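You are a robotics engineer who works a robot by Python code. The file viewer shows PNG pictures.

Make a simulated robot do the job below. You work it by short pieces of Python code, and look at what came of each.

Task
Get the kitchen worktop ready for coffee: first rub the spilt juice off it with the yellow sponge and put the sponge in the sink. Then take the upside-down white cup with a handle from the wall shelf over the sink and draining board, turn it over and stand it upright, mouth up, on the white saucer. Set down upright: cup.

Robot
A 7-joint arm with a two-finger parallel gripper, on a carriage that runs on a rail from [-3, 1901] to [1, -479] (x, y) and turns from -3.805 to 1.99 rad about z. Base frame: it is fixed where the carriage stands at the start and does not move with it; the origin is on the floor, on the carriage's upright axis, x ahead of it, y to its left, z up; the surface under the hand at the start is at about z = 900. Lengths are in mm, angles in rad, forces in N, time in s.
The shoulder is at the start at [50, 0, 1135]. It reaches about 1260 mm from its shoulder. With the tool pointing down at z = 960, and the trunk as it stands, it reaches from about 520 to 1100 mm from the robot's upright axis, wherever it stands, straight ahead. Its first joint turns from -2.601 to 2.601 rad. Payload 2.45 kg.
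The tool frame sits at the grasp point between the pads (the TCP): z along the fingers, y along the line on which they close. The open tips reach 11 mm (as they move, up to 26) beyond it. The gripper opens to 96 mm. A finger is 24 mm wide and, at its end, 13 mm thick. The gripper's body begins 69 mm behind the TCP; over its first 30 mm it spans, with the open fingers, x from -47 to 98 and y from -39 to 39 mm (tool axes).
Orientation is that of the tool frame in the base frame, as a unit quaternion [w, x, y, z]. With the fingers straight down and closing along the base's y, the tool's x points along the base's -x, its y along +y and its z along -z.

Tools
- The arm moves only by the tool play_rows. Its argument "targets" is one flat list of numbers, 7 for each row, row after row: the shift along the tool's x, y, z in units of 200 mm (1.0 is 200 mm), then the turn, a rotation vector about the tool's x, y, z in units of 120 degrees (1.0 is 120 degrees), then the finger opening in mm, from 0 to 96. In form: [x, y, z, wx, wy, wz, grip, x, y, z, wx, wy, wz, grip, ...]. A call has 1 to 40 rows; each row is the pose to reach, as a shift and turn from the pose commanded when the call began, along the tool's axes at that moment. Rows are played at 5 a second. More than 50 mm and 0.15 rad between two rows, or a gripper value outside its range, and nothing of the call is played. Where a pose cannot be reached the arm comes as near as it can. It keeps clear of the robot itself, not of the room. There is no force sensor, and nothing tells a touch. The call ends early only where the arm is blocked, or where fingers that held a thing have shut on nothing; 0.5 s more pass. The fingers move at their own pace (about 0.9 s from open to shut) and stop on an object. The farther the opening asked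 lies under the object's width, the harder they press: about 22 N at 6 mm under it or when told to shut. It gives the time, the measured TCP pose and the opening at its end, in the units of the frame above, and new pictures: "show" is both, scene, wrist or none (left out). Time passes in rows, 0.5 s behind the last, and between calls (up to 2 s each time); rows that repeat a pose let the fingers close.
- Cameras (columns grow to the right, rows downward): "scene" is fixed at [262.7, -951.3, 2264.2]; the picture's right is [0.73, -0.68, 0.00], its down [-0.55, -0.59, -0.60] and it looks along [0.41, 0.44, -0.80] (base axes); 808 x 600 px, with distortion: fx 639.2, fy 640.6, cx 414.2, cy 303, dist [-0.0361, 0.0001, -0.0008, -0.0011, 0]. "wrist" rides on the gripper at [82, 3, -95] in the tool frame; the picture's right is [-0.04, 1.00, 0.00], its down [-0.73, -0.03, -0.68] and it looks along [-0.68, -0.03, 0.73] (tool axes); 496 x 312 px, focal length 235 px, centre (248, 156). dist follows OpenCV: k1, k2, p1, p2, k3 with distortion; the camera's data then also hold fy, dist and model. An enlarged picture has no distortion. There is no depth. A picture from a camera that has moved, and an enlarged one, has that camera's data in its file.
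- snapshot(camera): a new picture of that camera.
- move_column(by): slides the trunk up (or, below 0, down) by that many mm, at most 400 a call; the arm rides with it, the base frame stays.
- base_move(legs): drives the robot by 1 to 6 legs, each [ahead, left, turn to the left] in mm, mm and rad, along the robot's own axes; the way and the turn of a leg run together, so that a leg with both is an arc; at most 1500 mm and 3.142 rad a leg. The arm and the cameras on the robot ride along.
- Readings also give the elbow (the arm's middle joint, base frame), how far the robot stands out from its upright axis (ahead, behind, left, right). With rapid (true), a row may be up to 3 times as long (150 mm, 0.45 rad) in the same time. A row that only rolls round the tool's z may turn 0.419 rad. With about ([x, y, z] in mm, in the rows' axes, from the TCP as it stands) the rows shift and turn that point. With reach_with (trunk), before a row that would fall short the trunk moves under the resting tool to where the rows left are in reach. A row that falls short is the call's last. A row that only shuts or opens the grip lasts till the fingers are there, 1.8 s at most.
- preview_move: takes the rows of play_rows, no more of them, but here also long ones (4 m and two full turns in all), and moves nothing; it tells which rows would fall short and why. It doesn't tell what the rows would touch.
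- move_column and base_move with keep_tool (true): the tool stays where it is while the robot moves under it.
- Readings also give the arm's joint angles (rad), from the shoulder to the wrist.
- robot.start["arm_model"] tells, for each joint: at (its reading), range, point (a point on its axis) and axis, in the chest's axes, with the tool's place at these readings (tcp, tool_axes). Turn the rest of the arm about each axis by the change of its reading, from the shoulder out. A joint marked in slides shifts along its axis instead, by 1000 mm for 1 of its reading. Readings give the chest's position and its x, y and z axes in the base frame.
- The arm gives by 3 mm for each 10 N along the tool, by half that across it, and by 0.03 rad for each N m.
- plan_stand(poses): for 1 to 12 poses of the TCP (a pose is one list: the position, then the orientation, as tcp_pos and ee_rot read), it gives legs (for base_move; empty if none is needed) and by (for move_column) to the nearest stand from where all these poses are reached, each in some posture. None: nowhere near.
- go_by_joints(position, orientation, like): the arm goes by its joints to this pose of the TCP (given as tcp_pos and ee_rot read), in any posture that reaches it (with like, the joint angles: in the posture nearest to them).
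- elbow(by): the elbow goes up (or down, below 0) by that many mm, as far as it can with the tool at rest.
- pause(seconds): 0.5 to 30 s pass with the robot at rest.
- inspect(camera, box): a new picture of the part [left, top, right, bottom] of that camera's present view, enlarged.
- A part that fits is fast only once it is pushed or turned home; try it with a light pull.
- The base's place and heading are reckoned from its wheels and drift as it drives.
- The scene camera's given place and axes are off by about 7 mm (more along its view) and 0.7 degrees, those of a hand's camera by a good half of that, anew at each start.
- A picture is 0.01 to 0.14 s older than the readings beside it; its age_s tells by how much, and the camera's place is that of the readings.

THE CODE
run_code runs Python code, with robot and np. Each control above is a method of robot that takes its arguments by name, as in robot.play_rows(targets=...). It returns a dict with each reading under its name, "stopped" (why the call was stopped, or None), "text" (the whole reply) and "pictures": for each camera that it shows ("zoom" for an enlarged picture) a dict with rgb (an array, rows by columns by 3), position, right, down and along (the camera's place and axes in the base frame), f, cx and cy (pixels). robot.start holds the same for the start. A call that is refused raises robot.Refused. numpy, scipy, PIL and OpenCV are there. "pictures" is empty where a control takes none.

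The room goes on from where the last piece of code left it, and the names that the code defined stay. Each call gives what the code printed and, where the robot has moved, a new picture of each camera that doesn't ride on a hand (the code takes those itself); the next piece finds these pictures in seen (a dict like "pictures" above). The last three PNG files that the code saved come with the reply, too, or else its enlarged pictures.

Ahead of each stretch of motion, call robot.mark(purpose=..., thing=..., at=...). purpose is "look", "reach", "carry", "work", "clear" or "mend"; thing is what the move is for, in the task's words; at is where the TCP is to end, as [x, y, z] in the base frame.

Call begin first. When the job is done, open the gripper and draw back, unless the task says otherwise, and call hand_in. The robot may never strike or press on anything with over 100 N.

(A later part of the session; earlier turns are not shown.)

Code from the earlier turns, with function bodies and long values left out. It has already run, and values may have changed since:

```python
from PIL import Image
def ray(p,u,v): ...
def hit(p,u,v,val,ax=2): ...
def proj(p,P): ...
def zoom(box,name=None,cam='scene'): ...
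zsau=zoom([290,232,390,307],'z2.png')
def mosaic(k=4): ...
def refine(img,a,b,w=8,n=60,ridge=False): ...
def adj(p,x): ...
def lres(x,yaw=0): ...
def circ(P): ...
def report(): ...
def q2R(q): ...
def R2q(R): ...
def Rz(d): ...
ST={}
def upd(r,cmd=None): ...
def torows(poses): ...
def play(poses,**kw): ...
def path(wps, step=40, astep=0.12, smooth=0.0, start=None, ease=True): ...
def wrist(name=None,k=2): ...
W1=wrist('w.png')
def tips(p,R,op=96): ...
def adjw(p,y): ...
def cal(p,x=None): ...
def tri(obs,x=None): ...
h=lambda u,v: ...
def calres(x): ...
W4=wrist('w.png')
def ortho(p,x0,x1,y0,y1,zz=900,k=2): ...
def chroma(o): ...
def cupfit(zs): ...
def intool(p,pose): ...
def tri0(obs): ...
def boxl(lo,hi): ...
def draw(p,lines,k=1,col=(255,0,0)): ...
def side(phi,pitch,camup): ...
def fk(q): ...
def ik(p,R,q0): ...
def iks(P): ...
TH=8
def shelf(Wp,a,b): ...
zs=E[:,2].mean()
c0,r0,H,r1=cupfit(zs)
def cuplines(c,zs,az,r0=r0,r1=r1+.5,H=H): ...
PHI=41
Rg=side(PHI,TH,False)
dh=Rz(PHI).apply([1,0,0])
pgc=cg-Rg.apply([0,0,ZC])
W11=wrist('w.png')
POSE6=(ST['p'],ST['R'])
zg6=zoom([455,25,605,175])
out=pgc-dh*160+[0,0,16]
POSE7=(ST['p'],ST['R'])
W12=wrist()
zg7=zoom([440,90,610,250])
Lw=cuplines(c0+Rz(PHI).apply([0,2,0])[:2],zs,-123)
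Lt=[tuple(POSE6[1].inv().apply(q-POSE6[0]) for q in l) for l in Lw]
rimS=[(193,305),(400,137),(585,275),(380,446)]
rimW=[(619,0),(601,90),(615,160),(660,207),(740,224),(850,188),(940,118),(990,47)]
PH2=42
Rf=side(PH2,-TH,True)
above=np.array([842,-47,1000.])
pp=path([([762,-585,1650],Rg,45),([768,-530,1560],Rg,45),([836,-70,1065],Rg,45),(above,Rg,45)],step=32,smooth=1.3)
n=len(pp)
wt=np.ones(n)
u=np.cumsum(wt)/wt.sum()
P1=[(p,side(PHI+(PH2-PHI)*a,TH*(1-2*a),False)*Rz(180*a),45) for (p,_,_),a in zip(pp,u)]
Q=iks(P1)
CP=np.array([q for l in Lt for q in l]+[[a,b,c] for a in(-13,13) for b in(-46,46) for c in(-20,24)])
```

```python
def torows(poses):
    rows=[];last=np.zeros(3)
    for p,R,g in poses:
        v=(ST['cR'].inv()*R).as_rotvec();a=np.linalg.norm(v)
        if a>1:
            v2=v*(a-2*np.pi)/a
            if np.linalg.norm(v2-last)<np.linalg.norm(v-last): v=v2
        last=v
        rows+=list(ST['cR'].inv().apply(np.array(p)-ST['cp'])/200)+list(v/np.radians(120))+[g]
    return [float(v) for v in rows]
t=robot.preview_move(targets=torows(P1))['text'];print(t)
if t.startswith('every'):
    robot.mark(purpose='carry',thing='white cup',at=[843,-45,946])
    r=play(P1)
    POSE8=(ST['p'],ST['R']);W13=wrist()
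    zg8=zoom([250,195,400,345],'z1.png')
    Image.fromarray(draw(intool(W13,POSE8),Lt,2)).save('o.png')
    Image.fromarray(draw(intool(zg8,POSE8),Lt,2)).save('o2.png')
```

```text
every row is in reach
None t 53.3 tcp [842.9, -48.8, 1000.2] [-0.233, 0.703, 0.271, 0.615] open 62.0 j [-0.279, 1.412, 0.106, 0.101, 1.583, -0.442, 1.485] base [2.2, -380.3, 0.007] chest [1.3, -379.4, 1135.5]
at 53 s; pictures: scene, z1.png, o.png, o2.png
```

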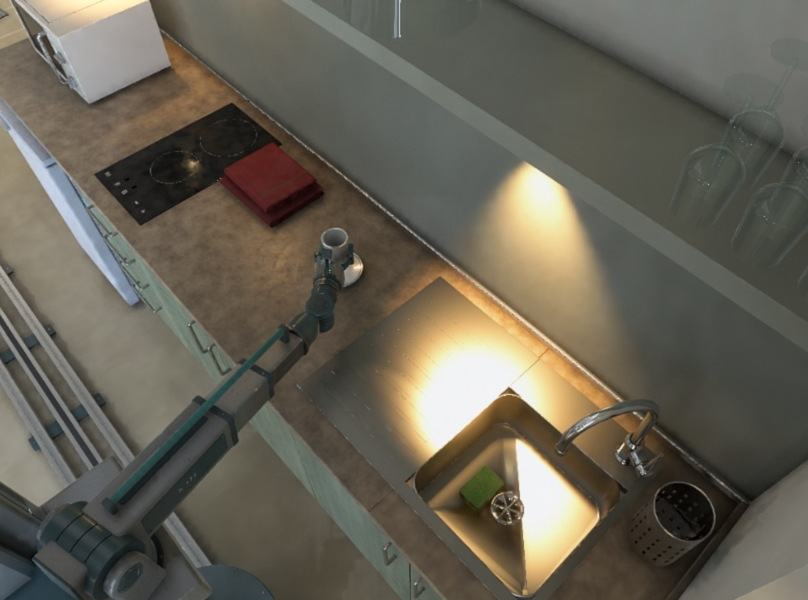

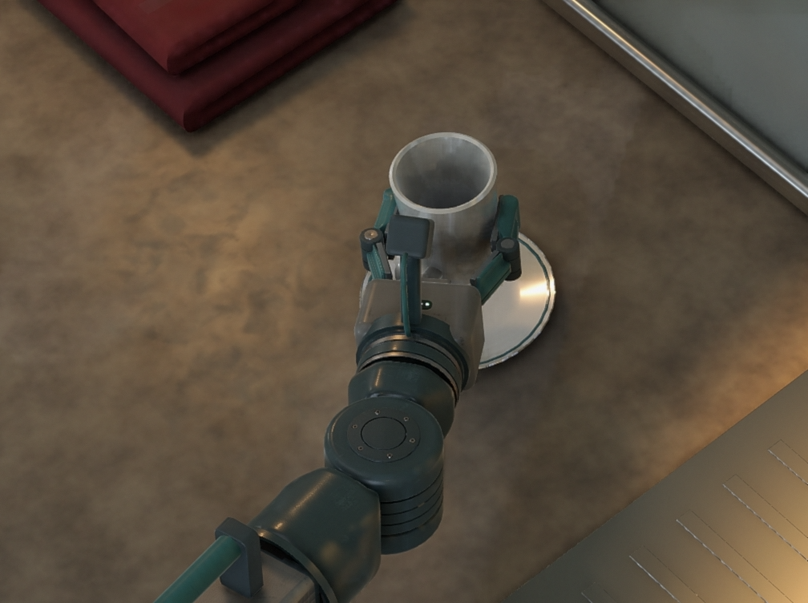

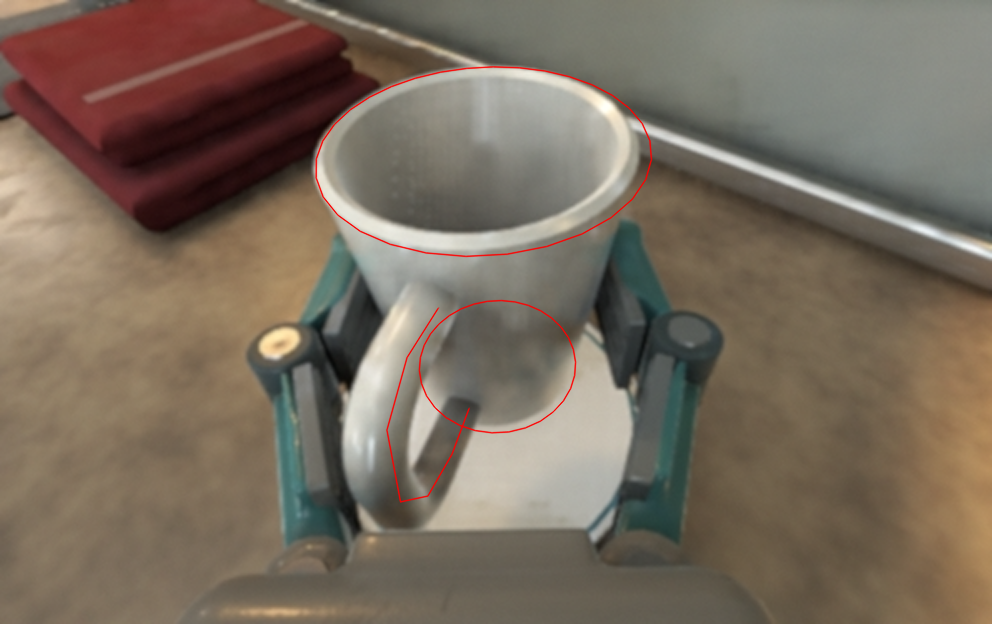

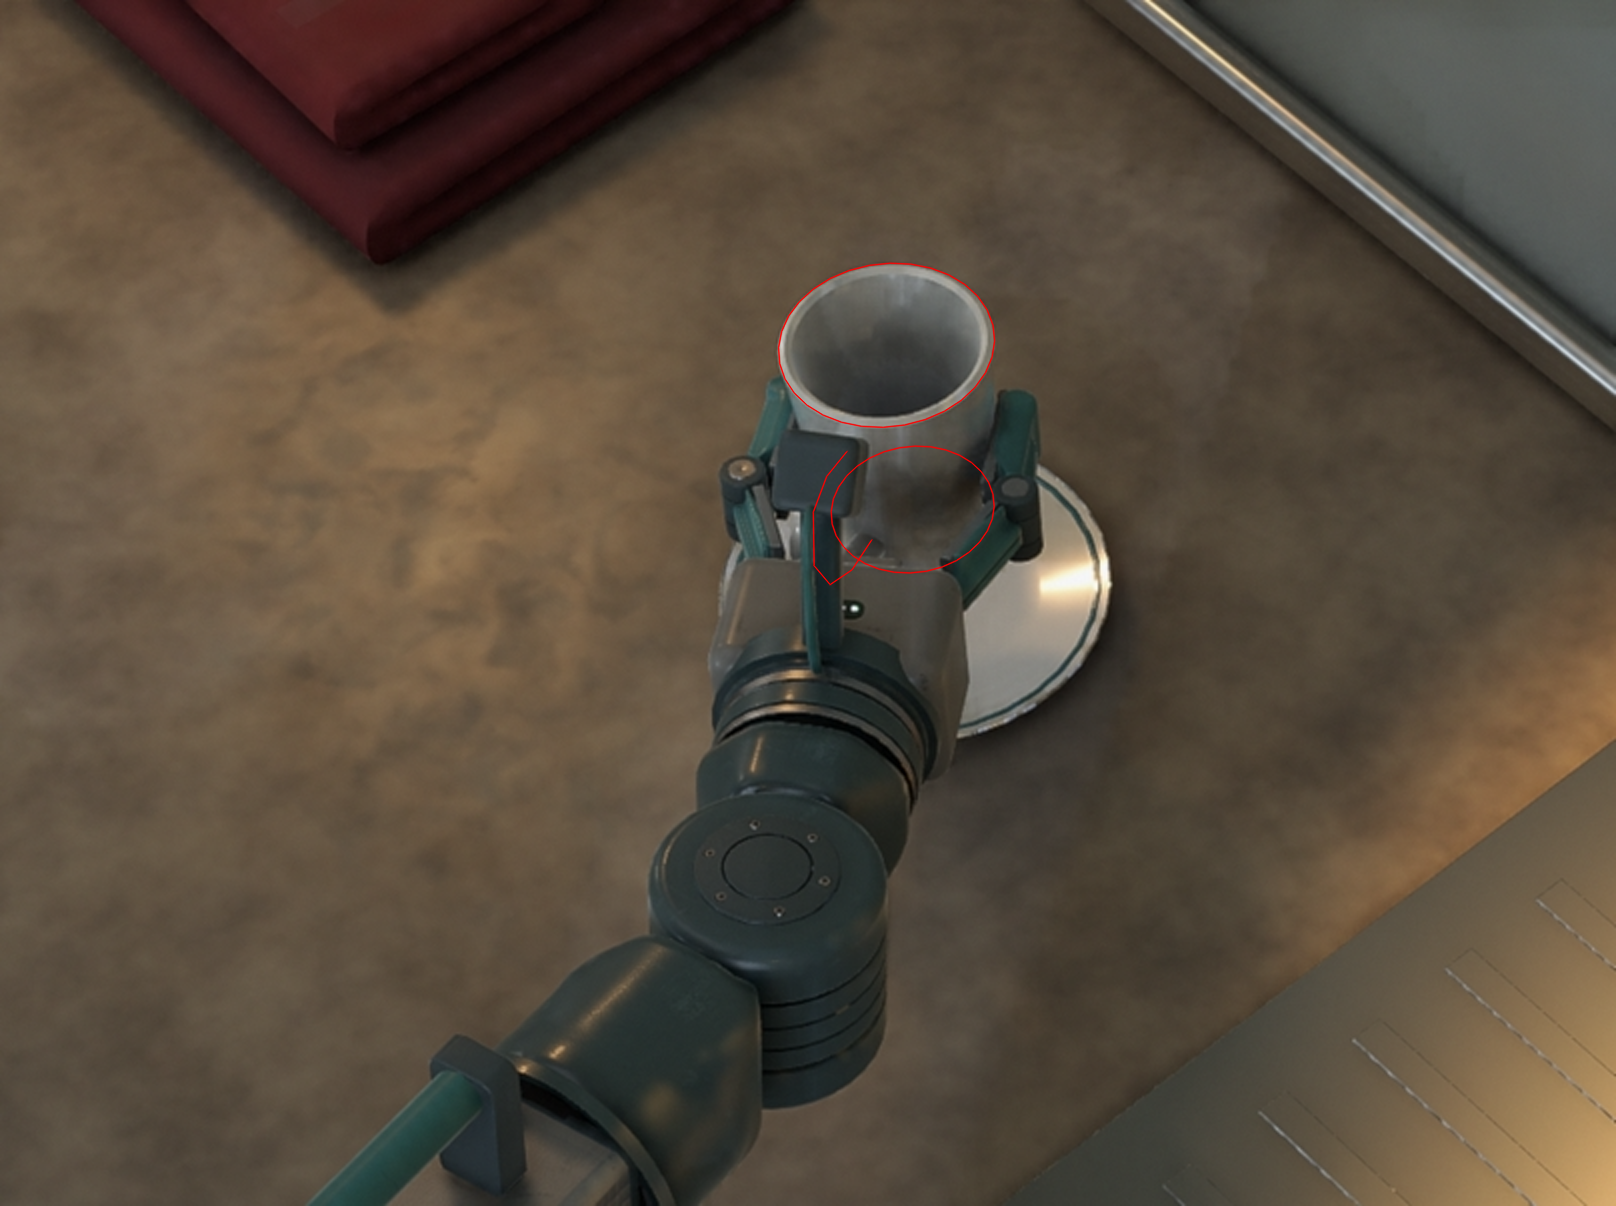

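```python
bt=np.mean([l[0] for l in Lt[32:64]],0);rt=np.mean([l[0] for l in Lt[:32]],0)
print(bt,rt,'base now',POSE8[0]+POSE8[1].apply(bt),'axis',POSE8[1].apply(rt-bt)/82.5)
ST['cp']=ST['cp']*.5+ST['p']*.5
pf=np.array([849,-40,904.0])-Rf.apply(bt);print(pf)
robot.mark(purpose='carry',thing='white cup',at=[float(v) for v in pf])
d0=ST['cp']-pf
P=[(pf+d0*[a*a,a*a,a],Rf,45) for a in (.88,.68,.47,.29,.16,.08,.03,0)]
r=play(P)
POSE9=(ST['p'],ST['R']);W14=wrist('w.png')
zg9=zoom([285,215,395,325],'z1.png')
print('base now',POSE9[0]+POSE9[1].apply(bt),'axis',POSE9[1].apply(rt-bt)/82.5)
```

```text
[-38.477   0.585  13.893] [43.214  0.67   2.366] base now [849.822 -43.688 960.203] axis [-0.007  0.     1.   ]
[842.364 -45.188 944.036]
None t 55.4 tcp [842.0, -45.2, 946.4] [-0.235, 0.701, 0.271, 0.616] open 61.1 j [-0.284, 1.332, 0.112, 0.106, 1.765, -0.449, 1.29] base [2.2, -380.3, 0.007] chest [-0.6, -379.4, 1134.9]
base now [849.018 -39.895 906.445] axis [-0.009 -0.004  1.   ]
at 55 s; pictures: scene, w.png, z1.png
```

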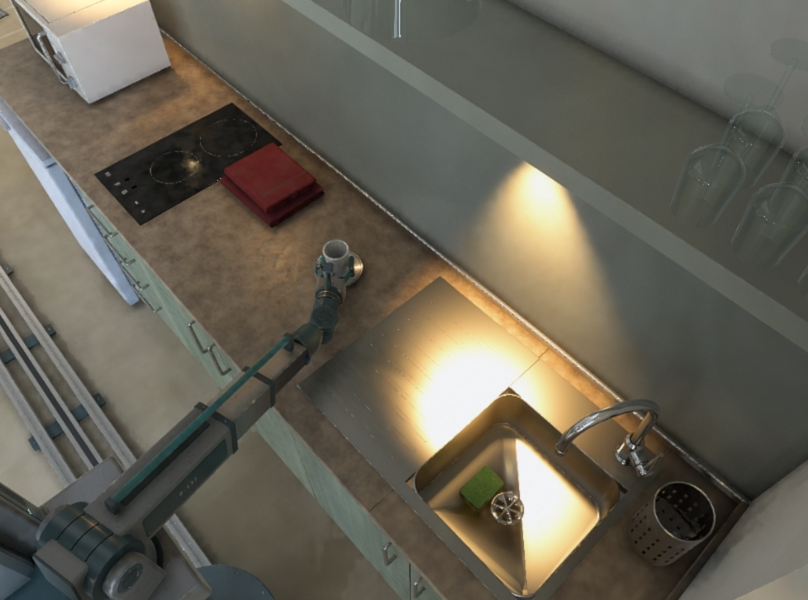

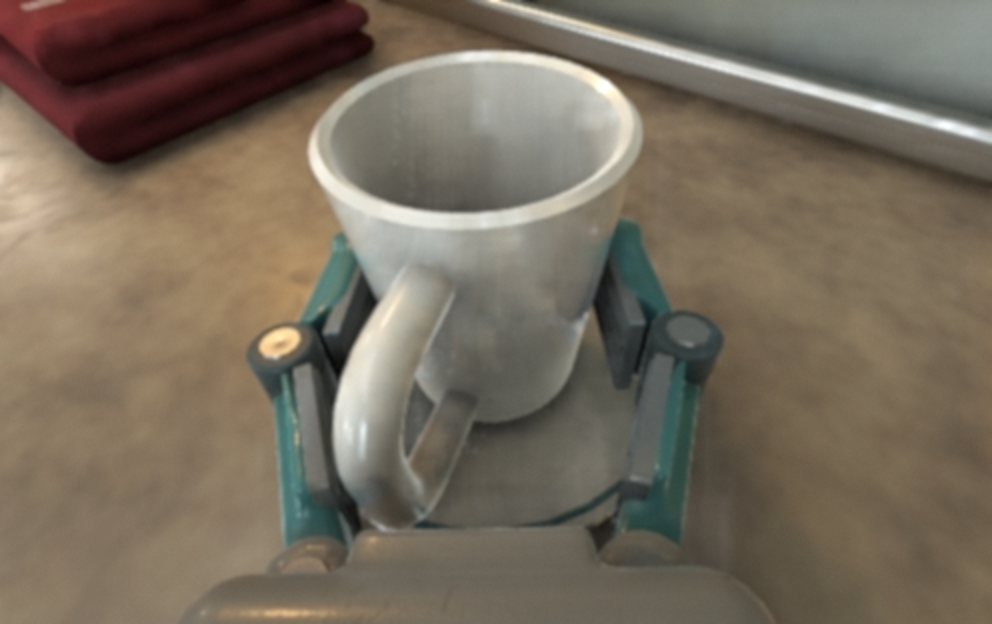

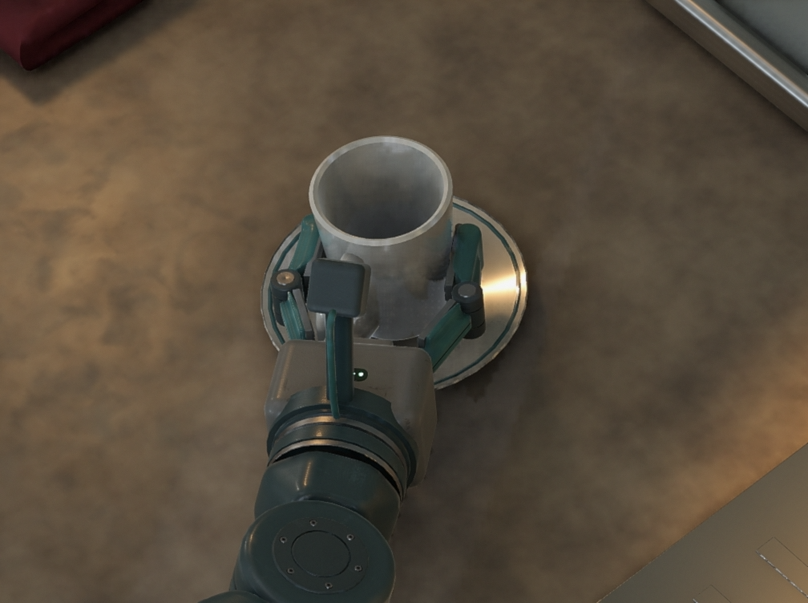

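```python
d2=Rz(PH2).apply([1,0,0]);pe=pf-d2*165+[0,0,85]
robot.mark(purpose='clear',thing='white cup',at=[float(v) for v in pe])
P=[(pf,Rf,96)]+path([(pf-d2*95+[0,0,20],Rf,96),(pe,Rf,96)],step=26,smooth=1,start=(pf,Rf,96))
t=robot.preview_move(targets=torows(P))['text'];print(t)
if t.startswith('every'):
    r=play(P)
    W15=wrist('w.png')
    zf=zoom([290,225,390,305],'z1.png')
    zf2=zoom([190,255,300,345],'z2.png')
```

```text
every row is in reach
None t 58.5 tcp [720.1, -156.6, 1027.7] [-0.233, 0.705, 0.271, 0.613] open 95.8 j [-0.147, 1.422, 0.033, 0.028, 1.541, -0.574, 1.511] base [2.2, -380.3, 0.007] chest [1.9, -377.4, 1134.9]
at 59 s; pictures: scene, w.png, z1.png, z2.png
```

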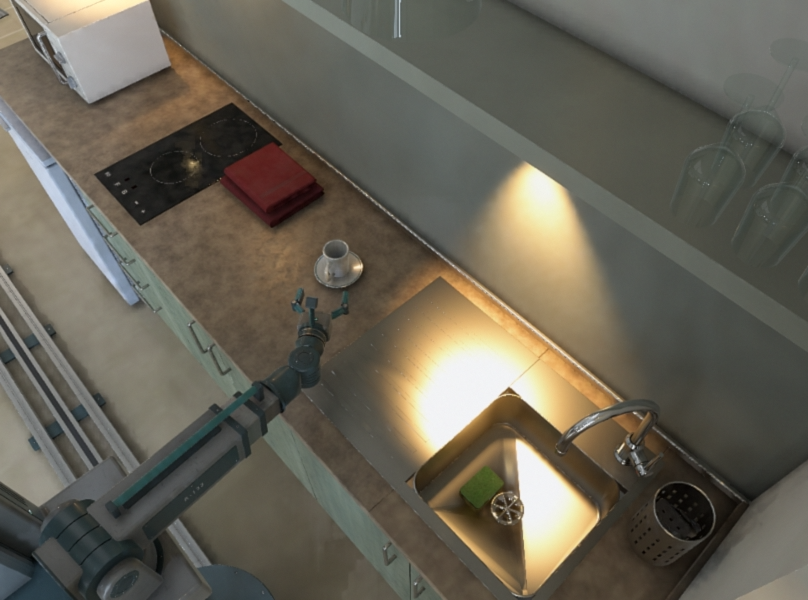

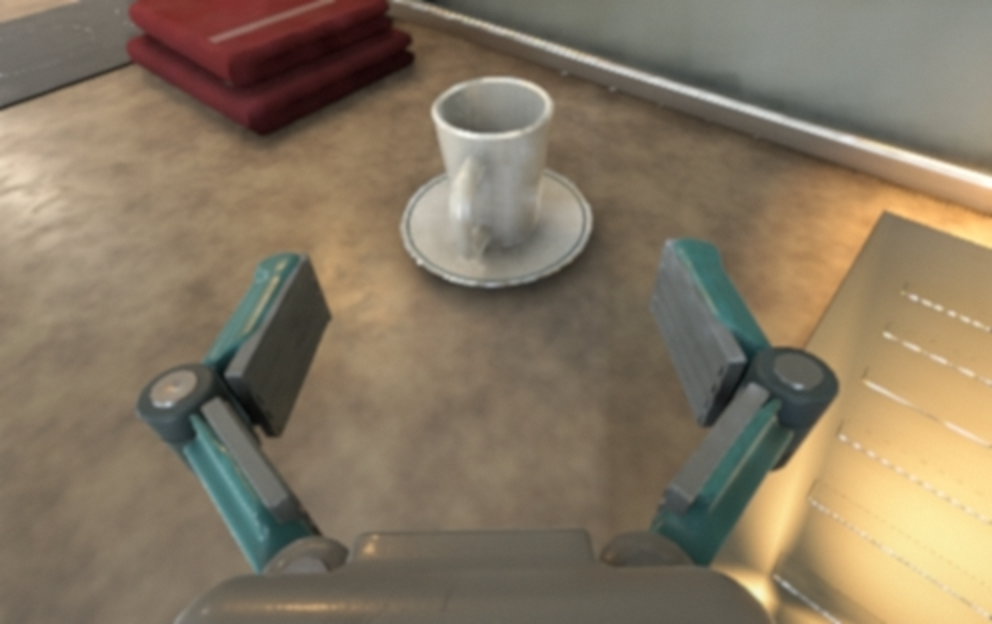

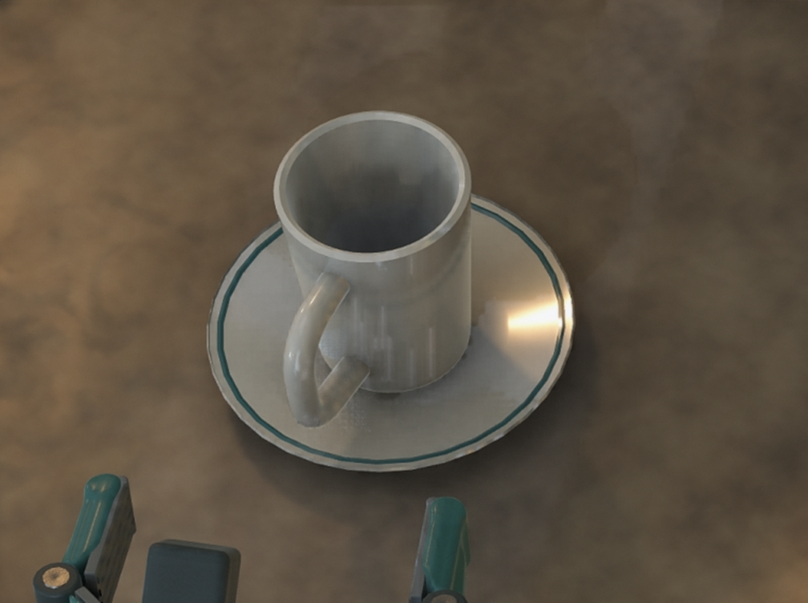

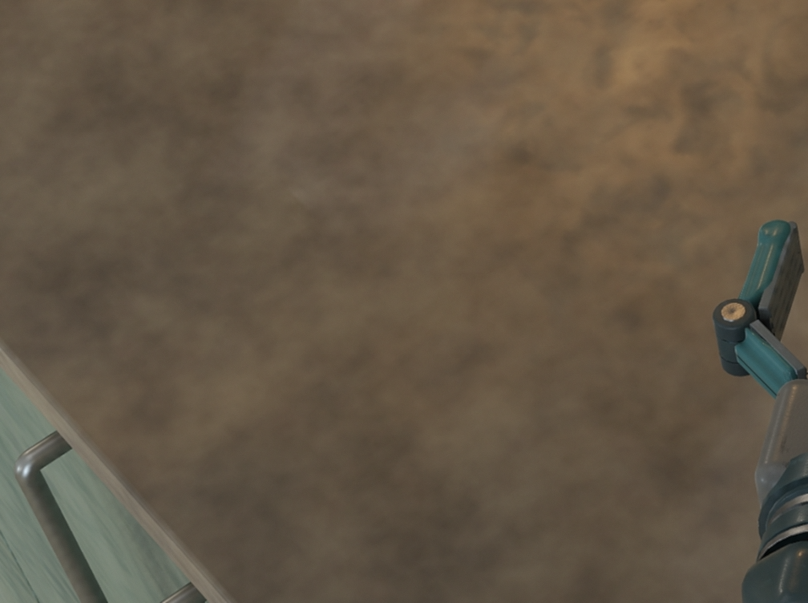

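Request:
hand_in()

```text
Handed in.
```

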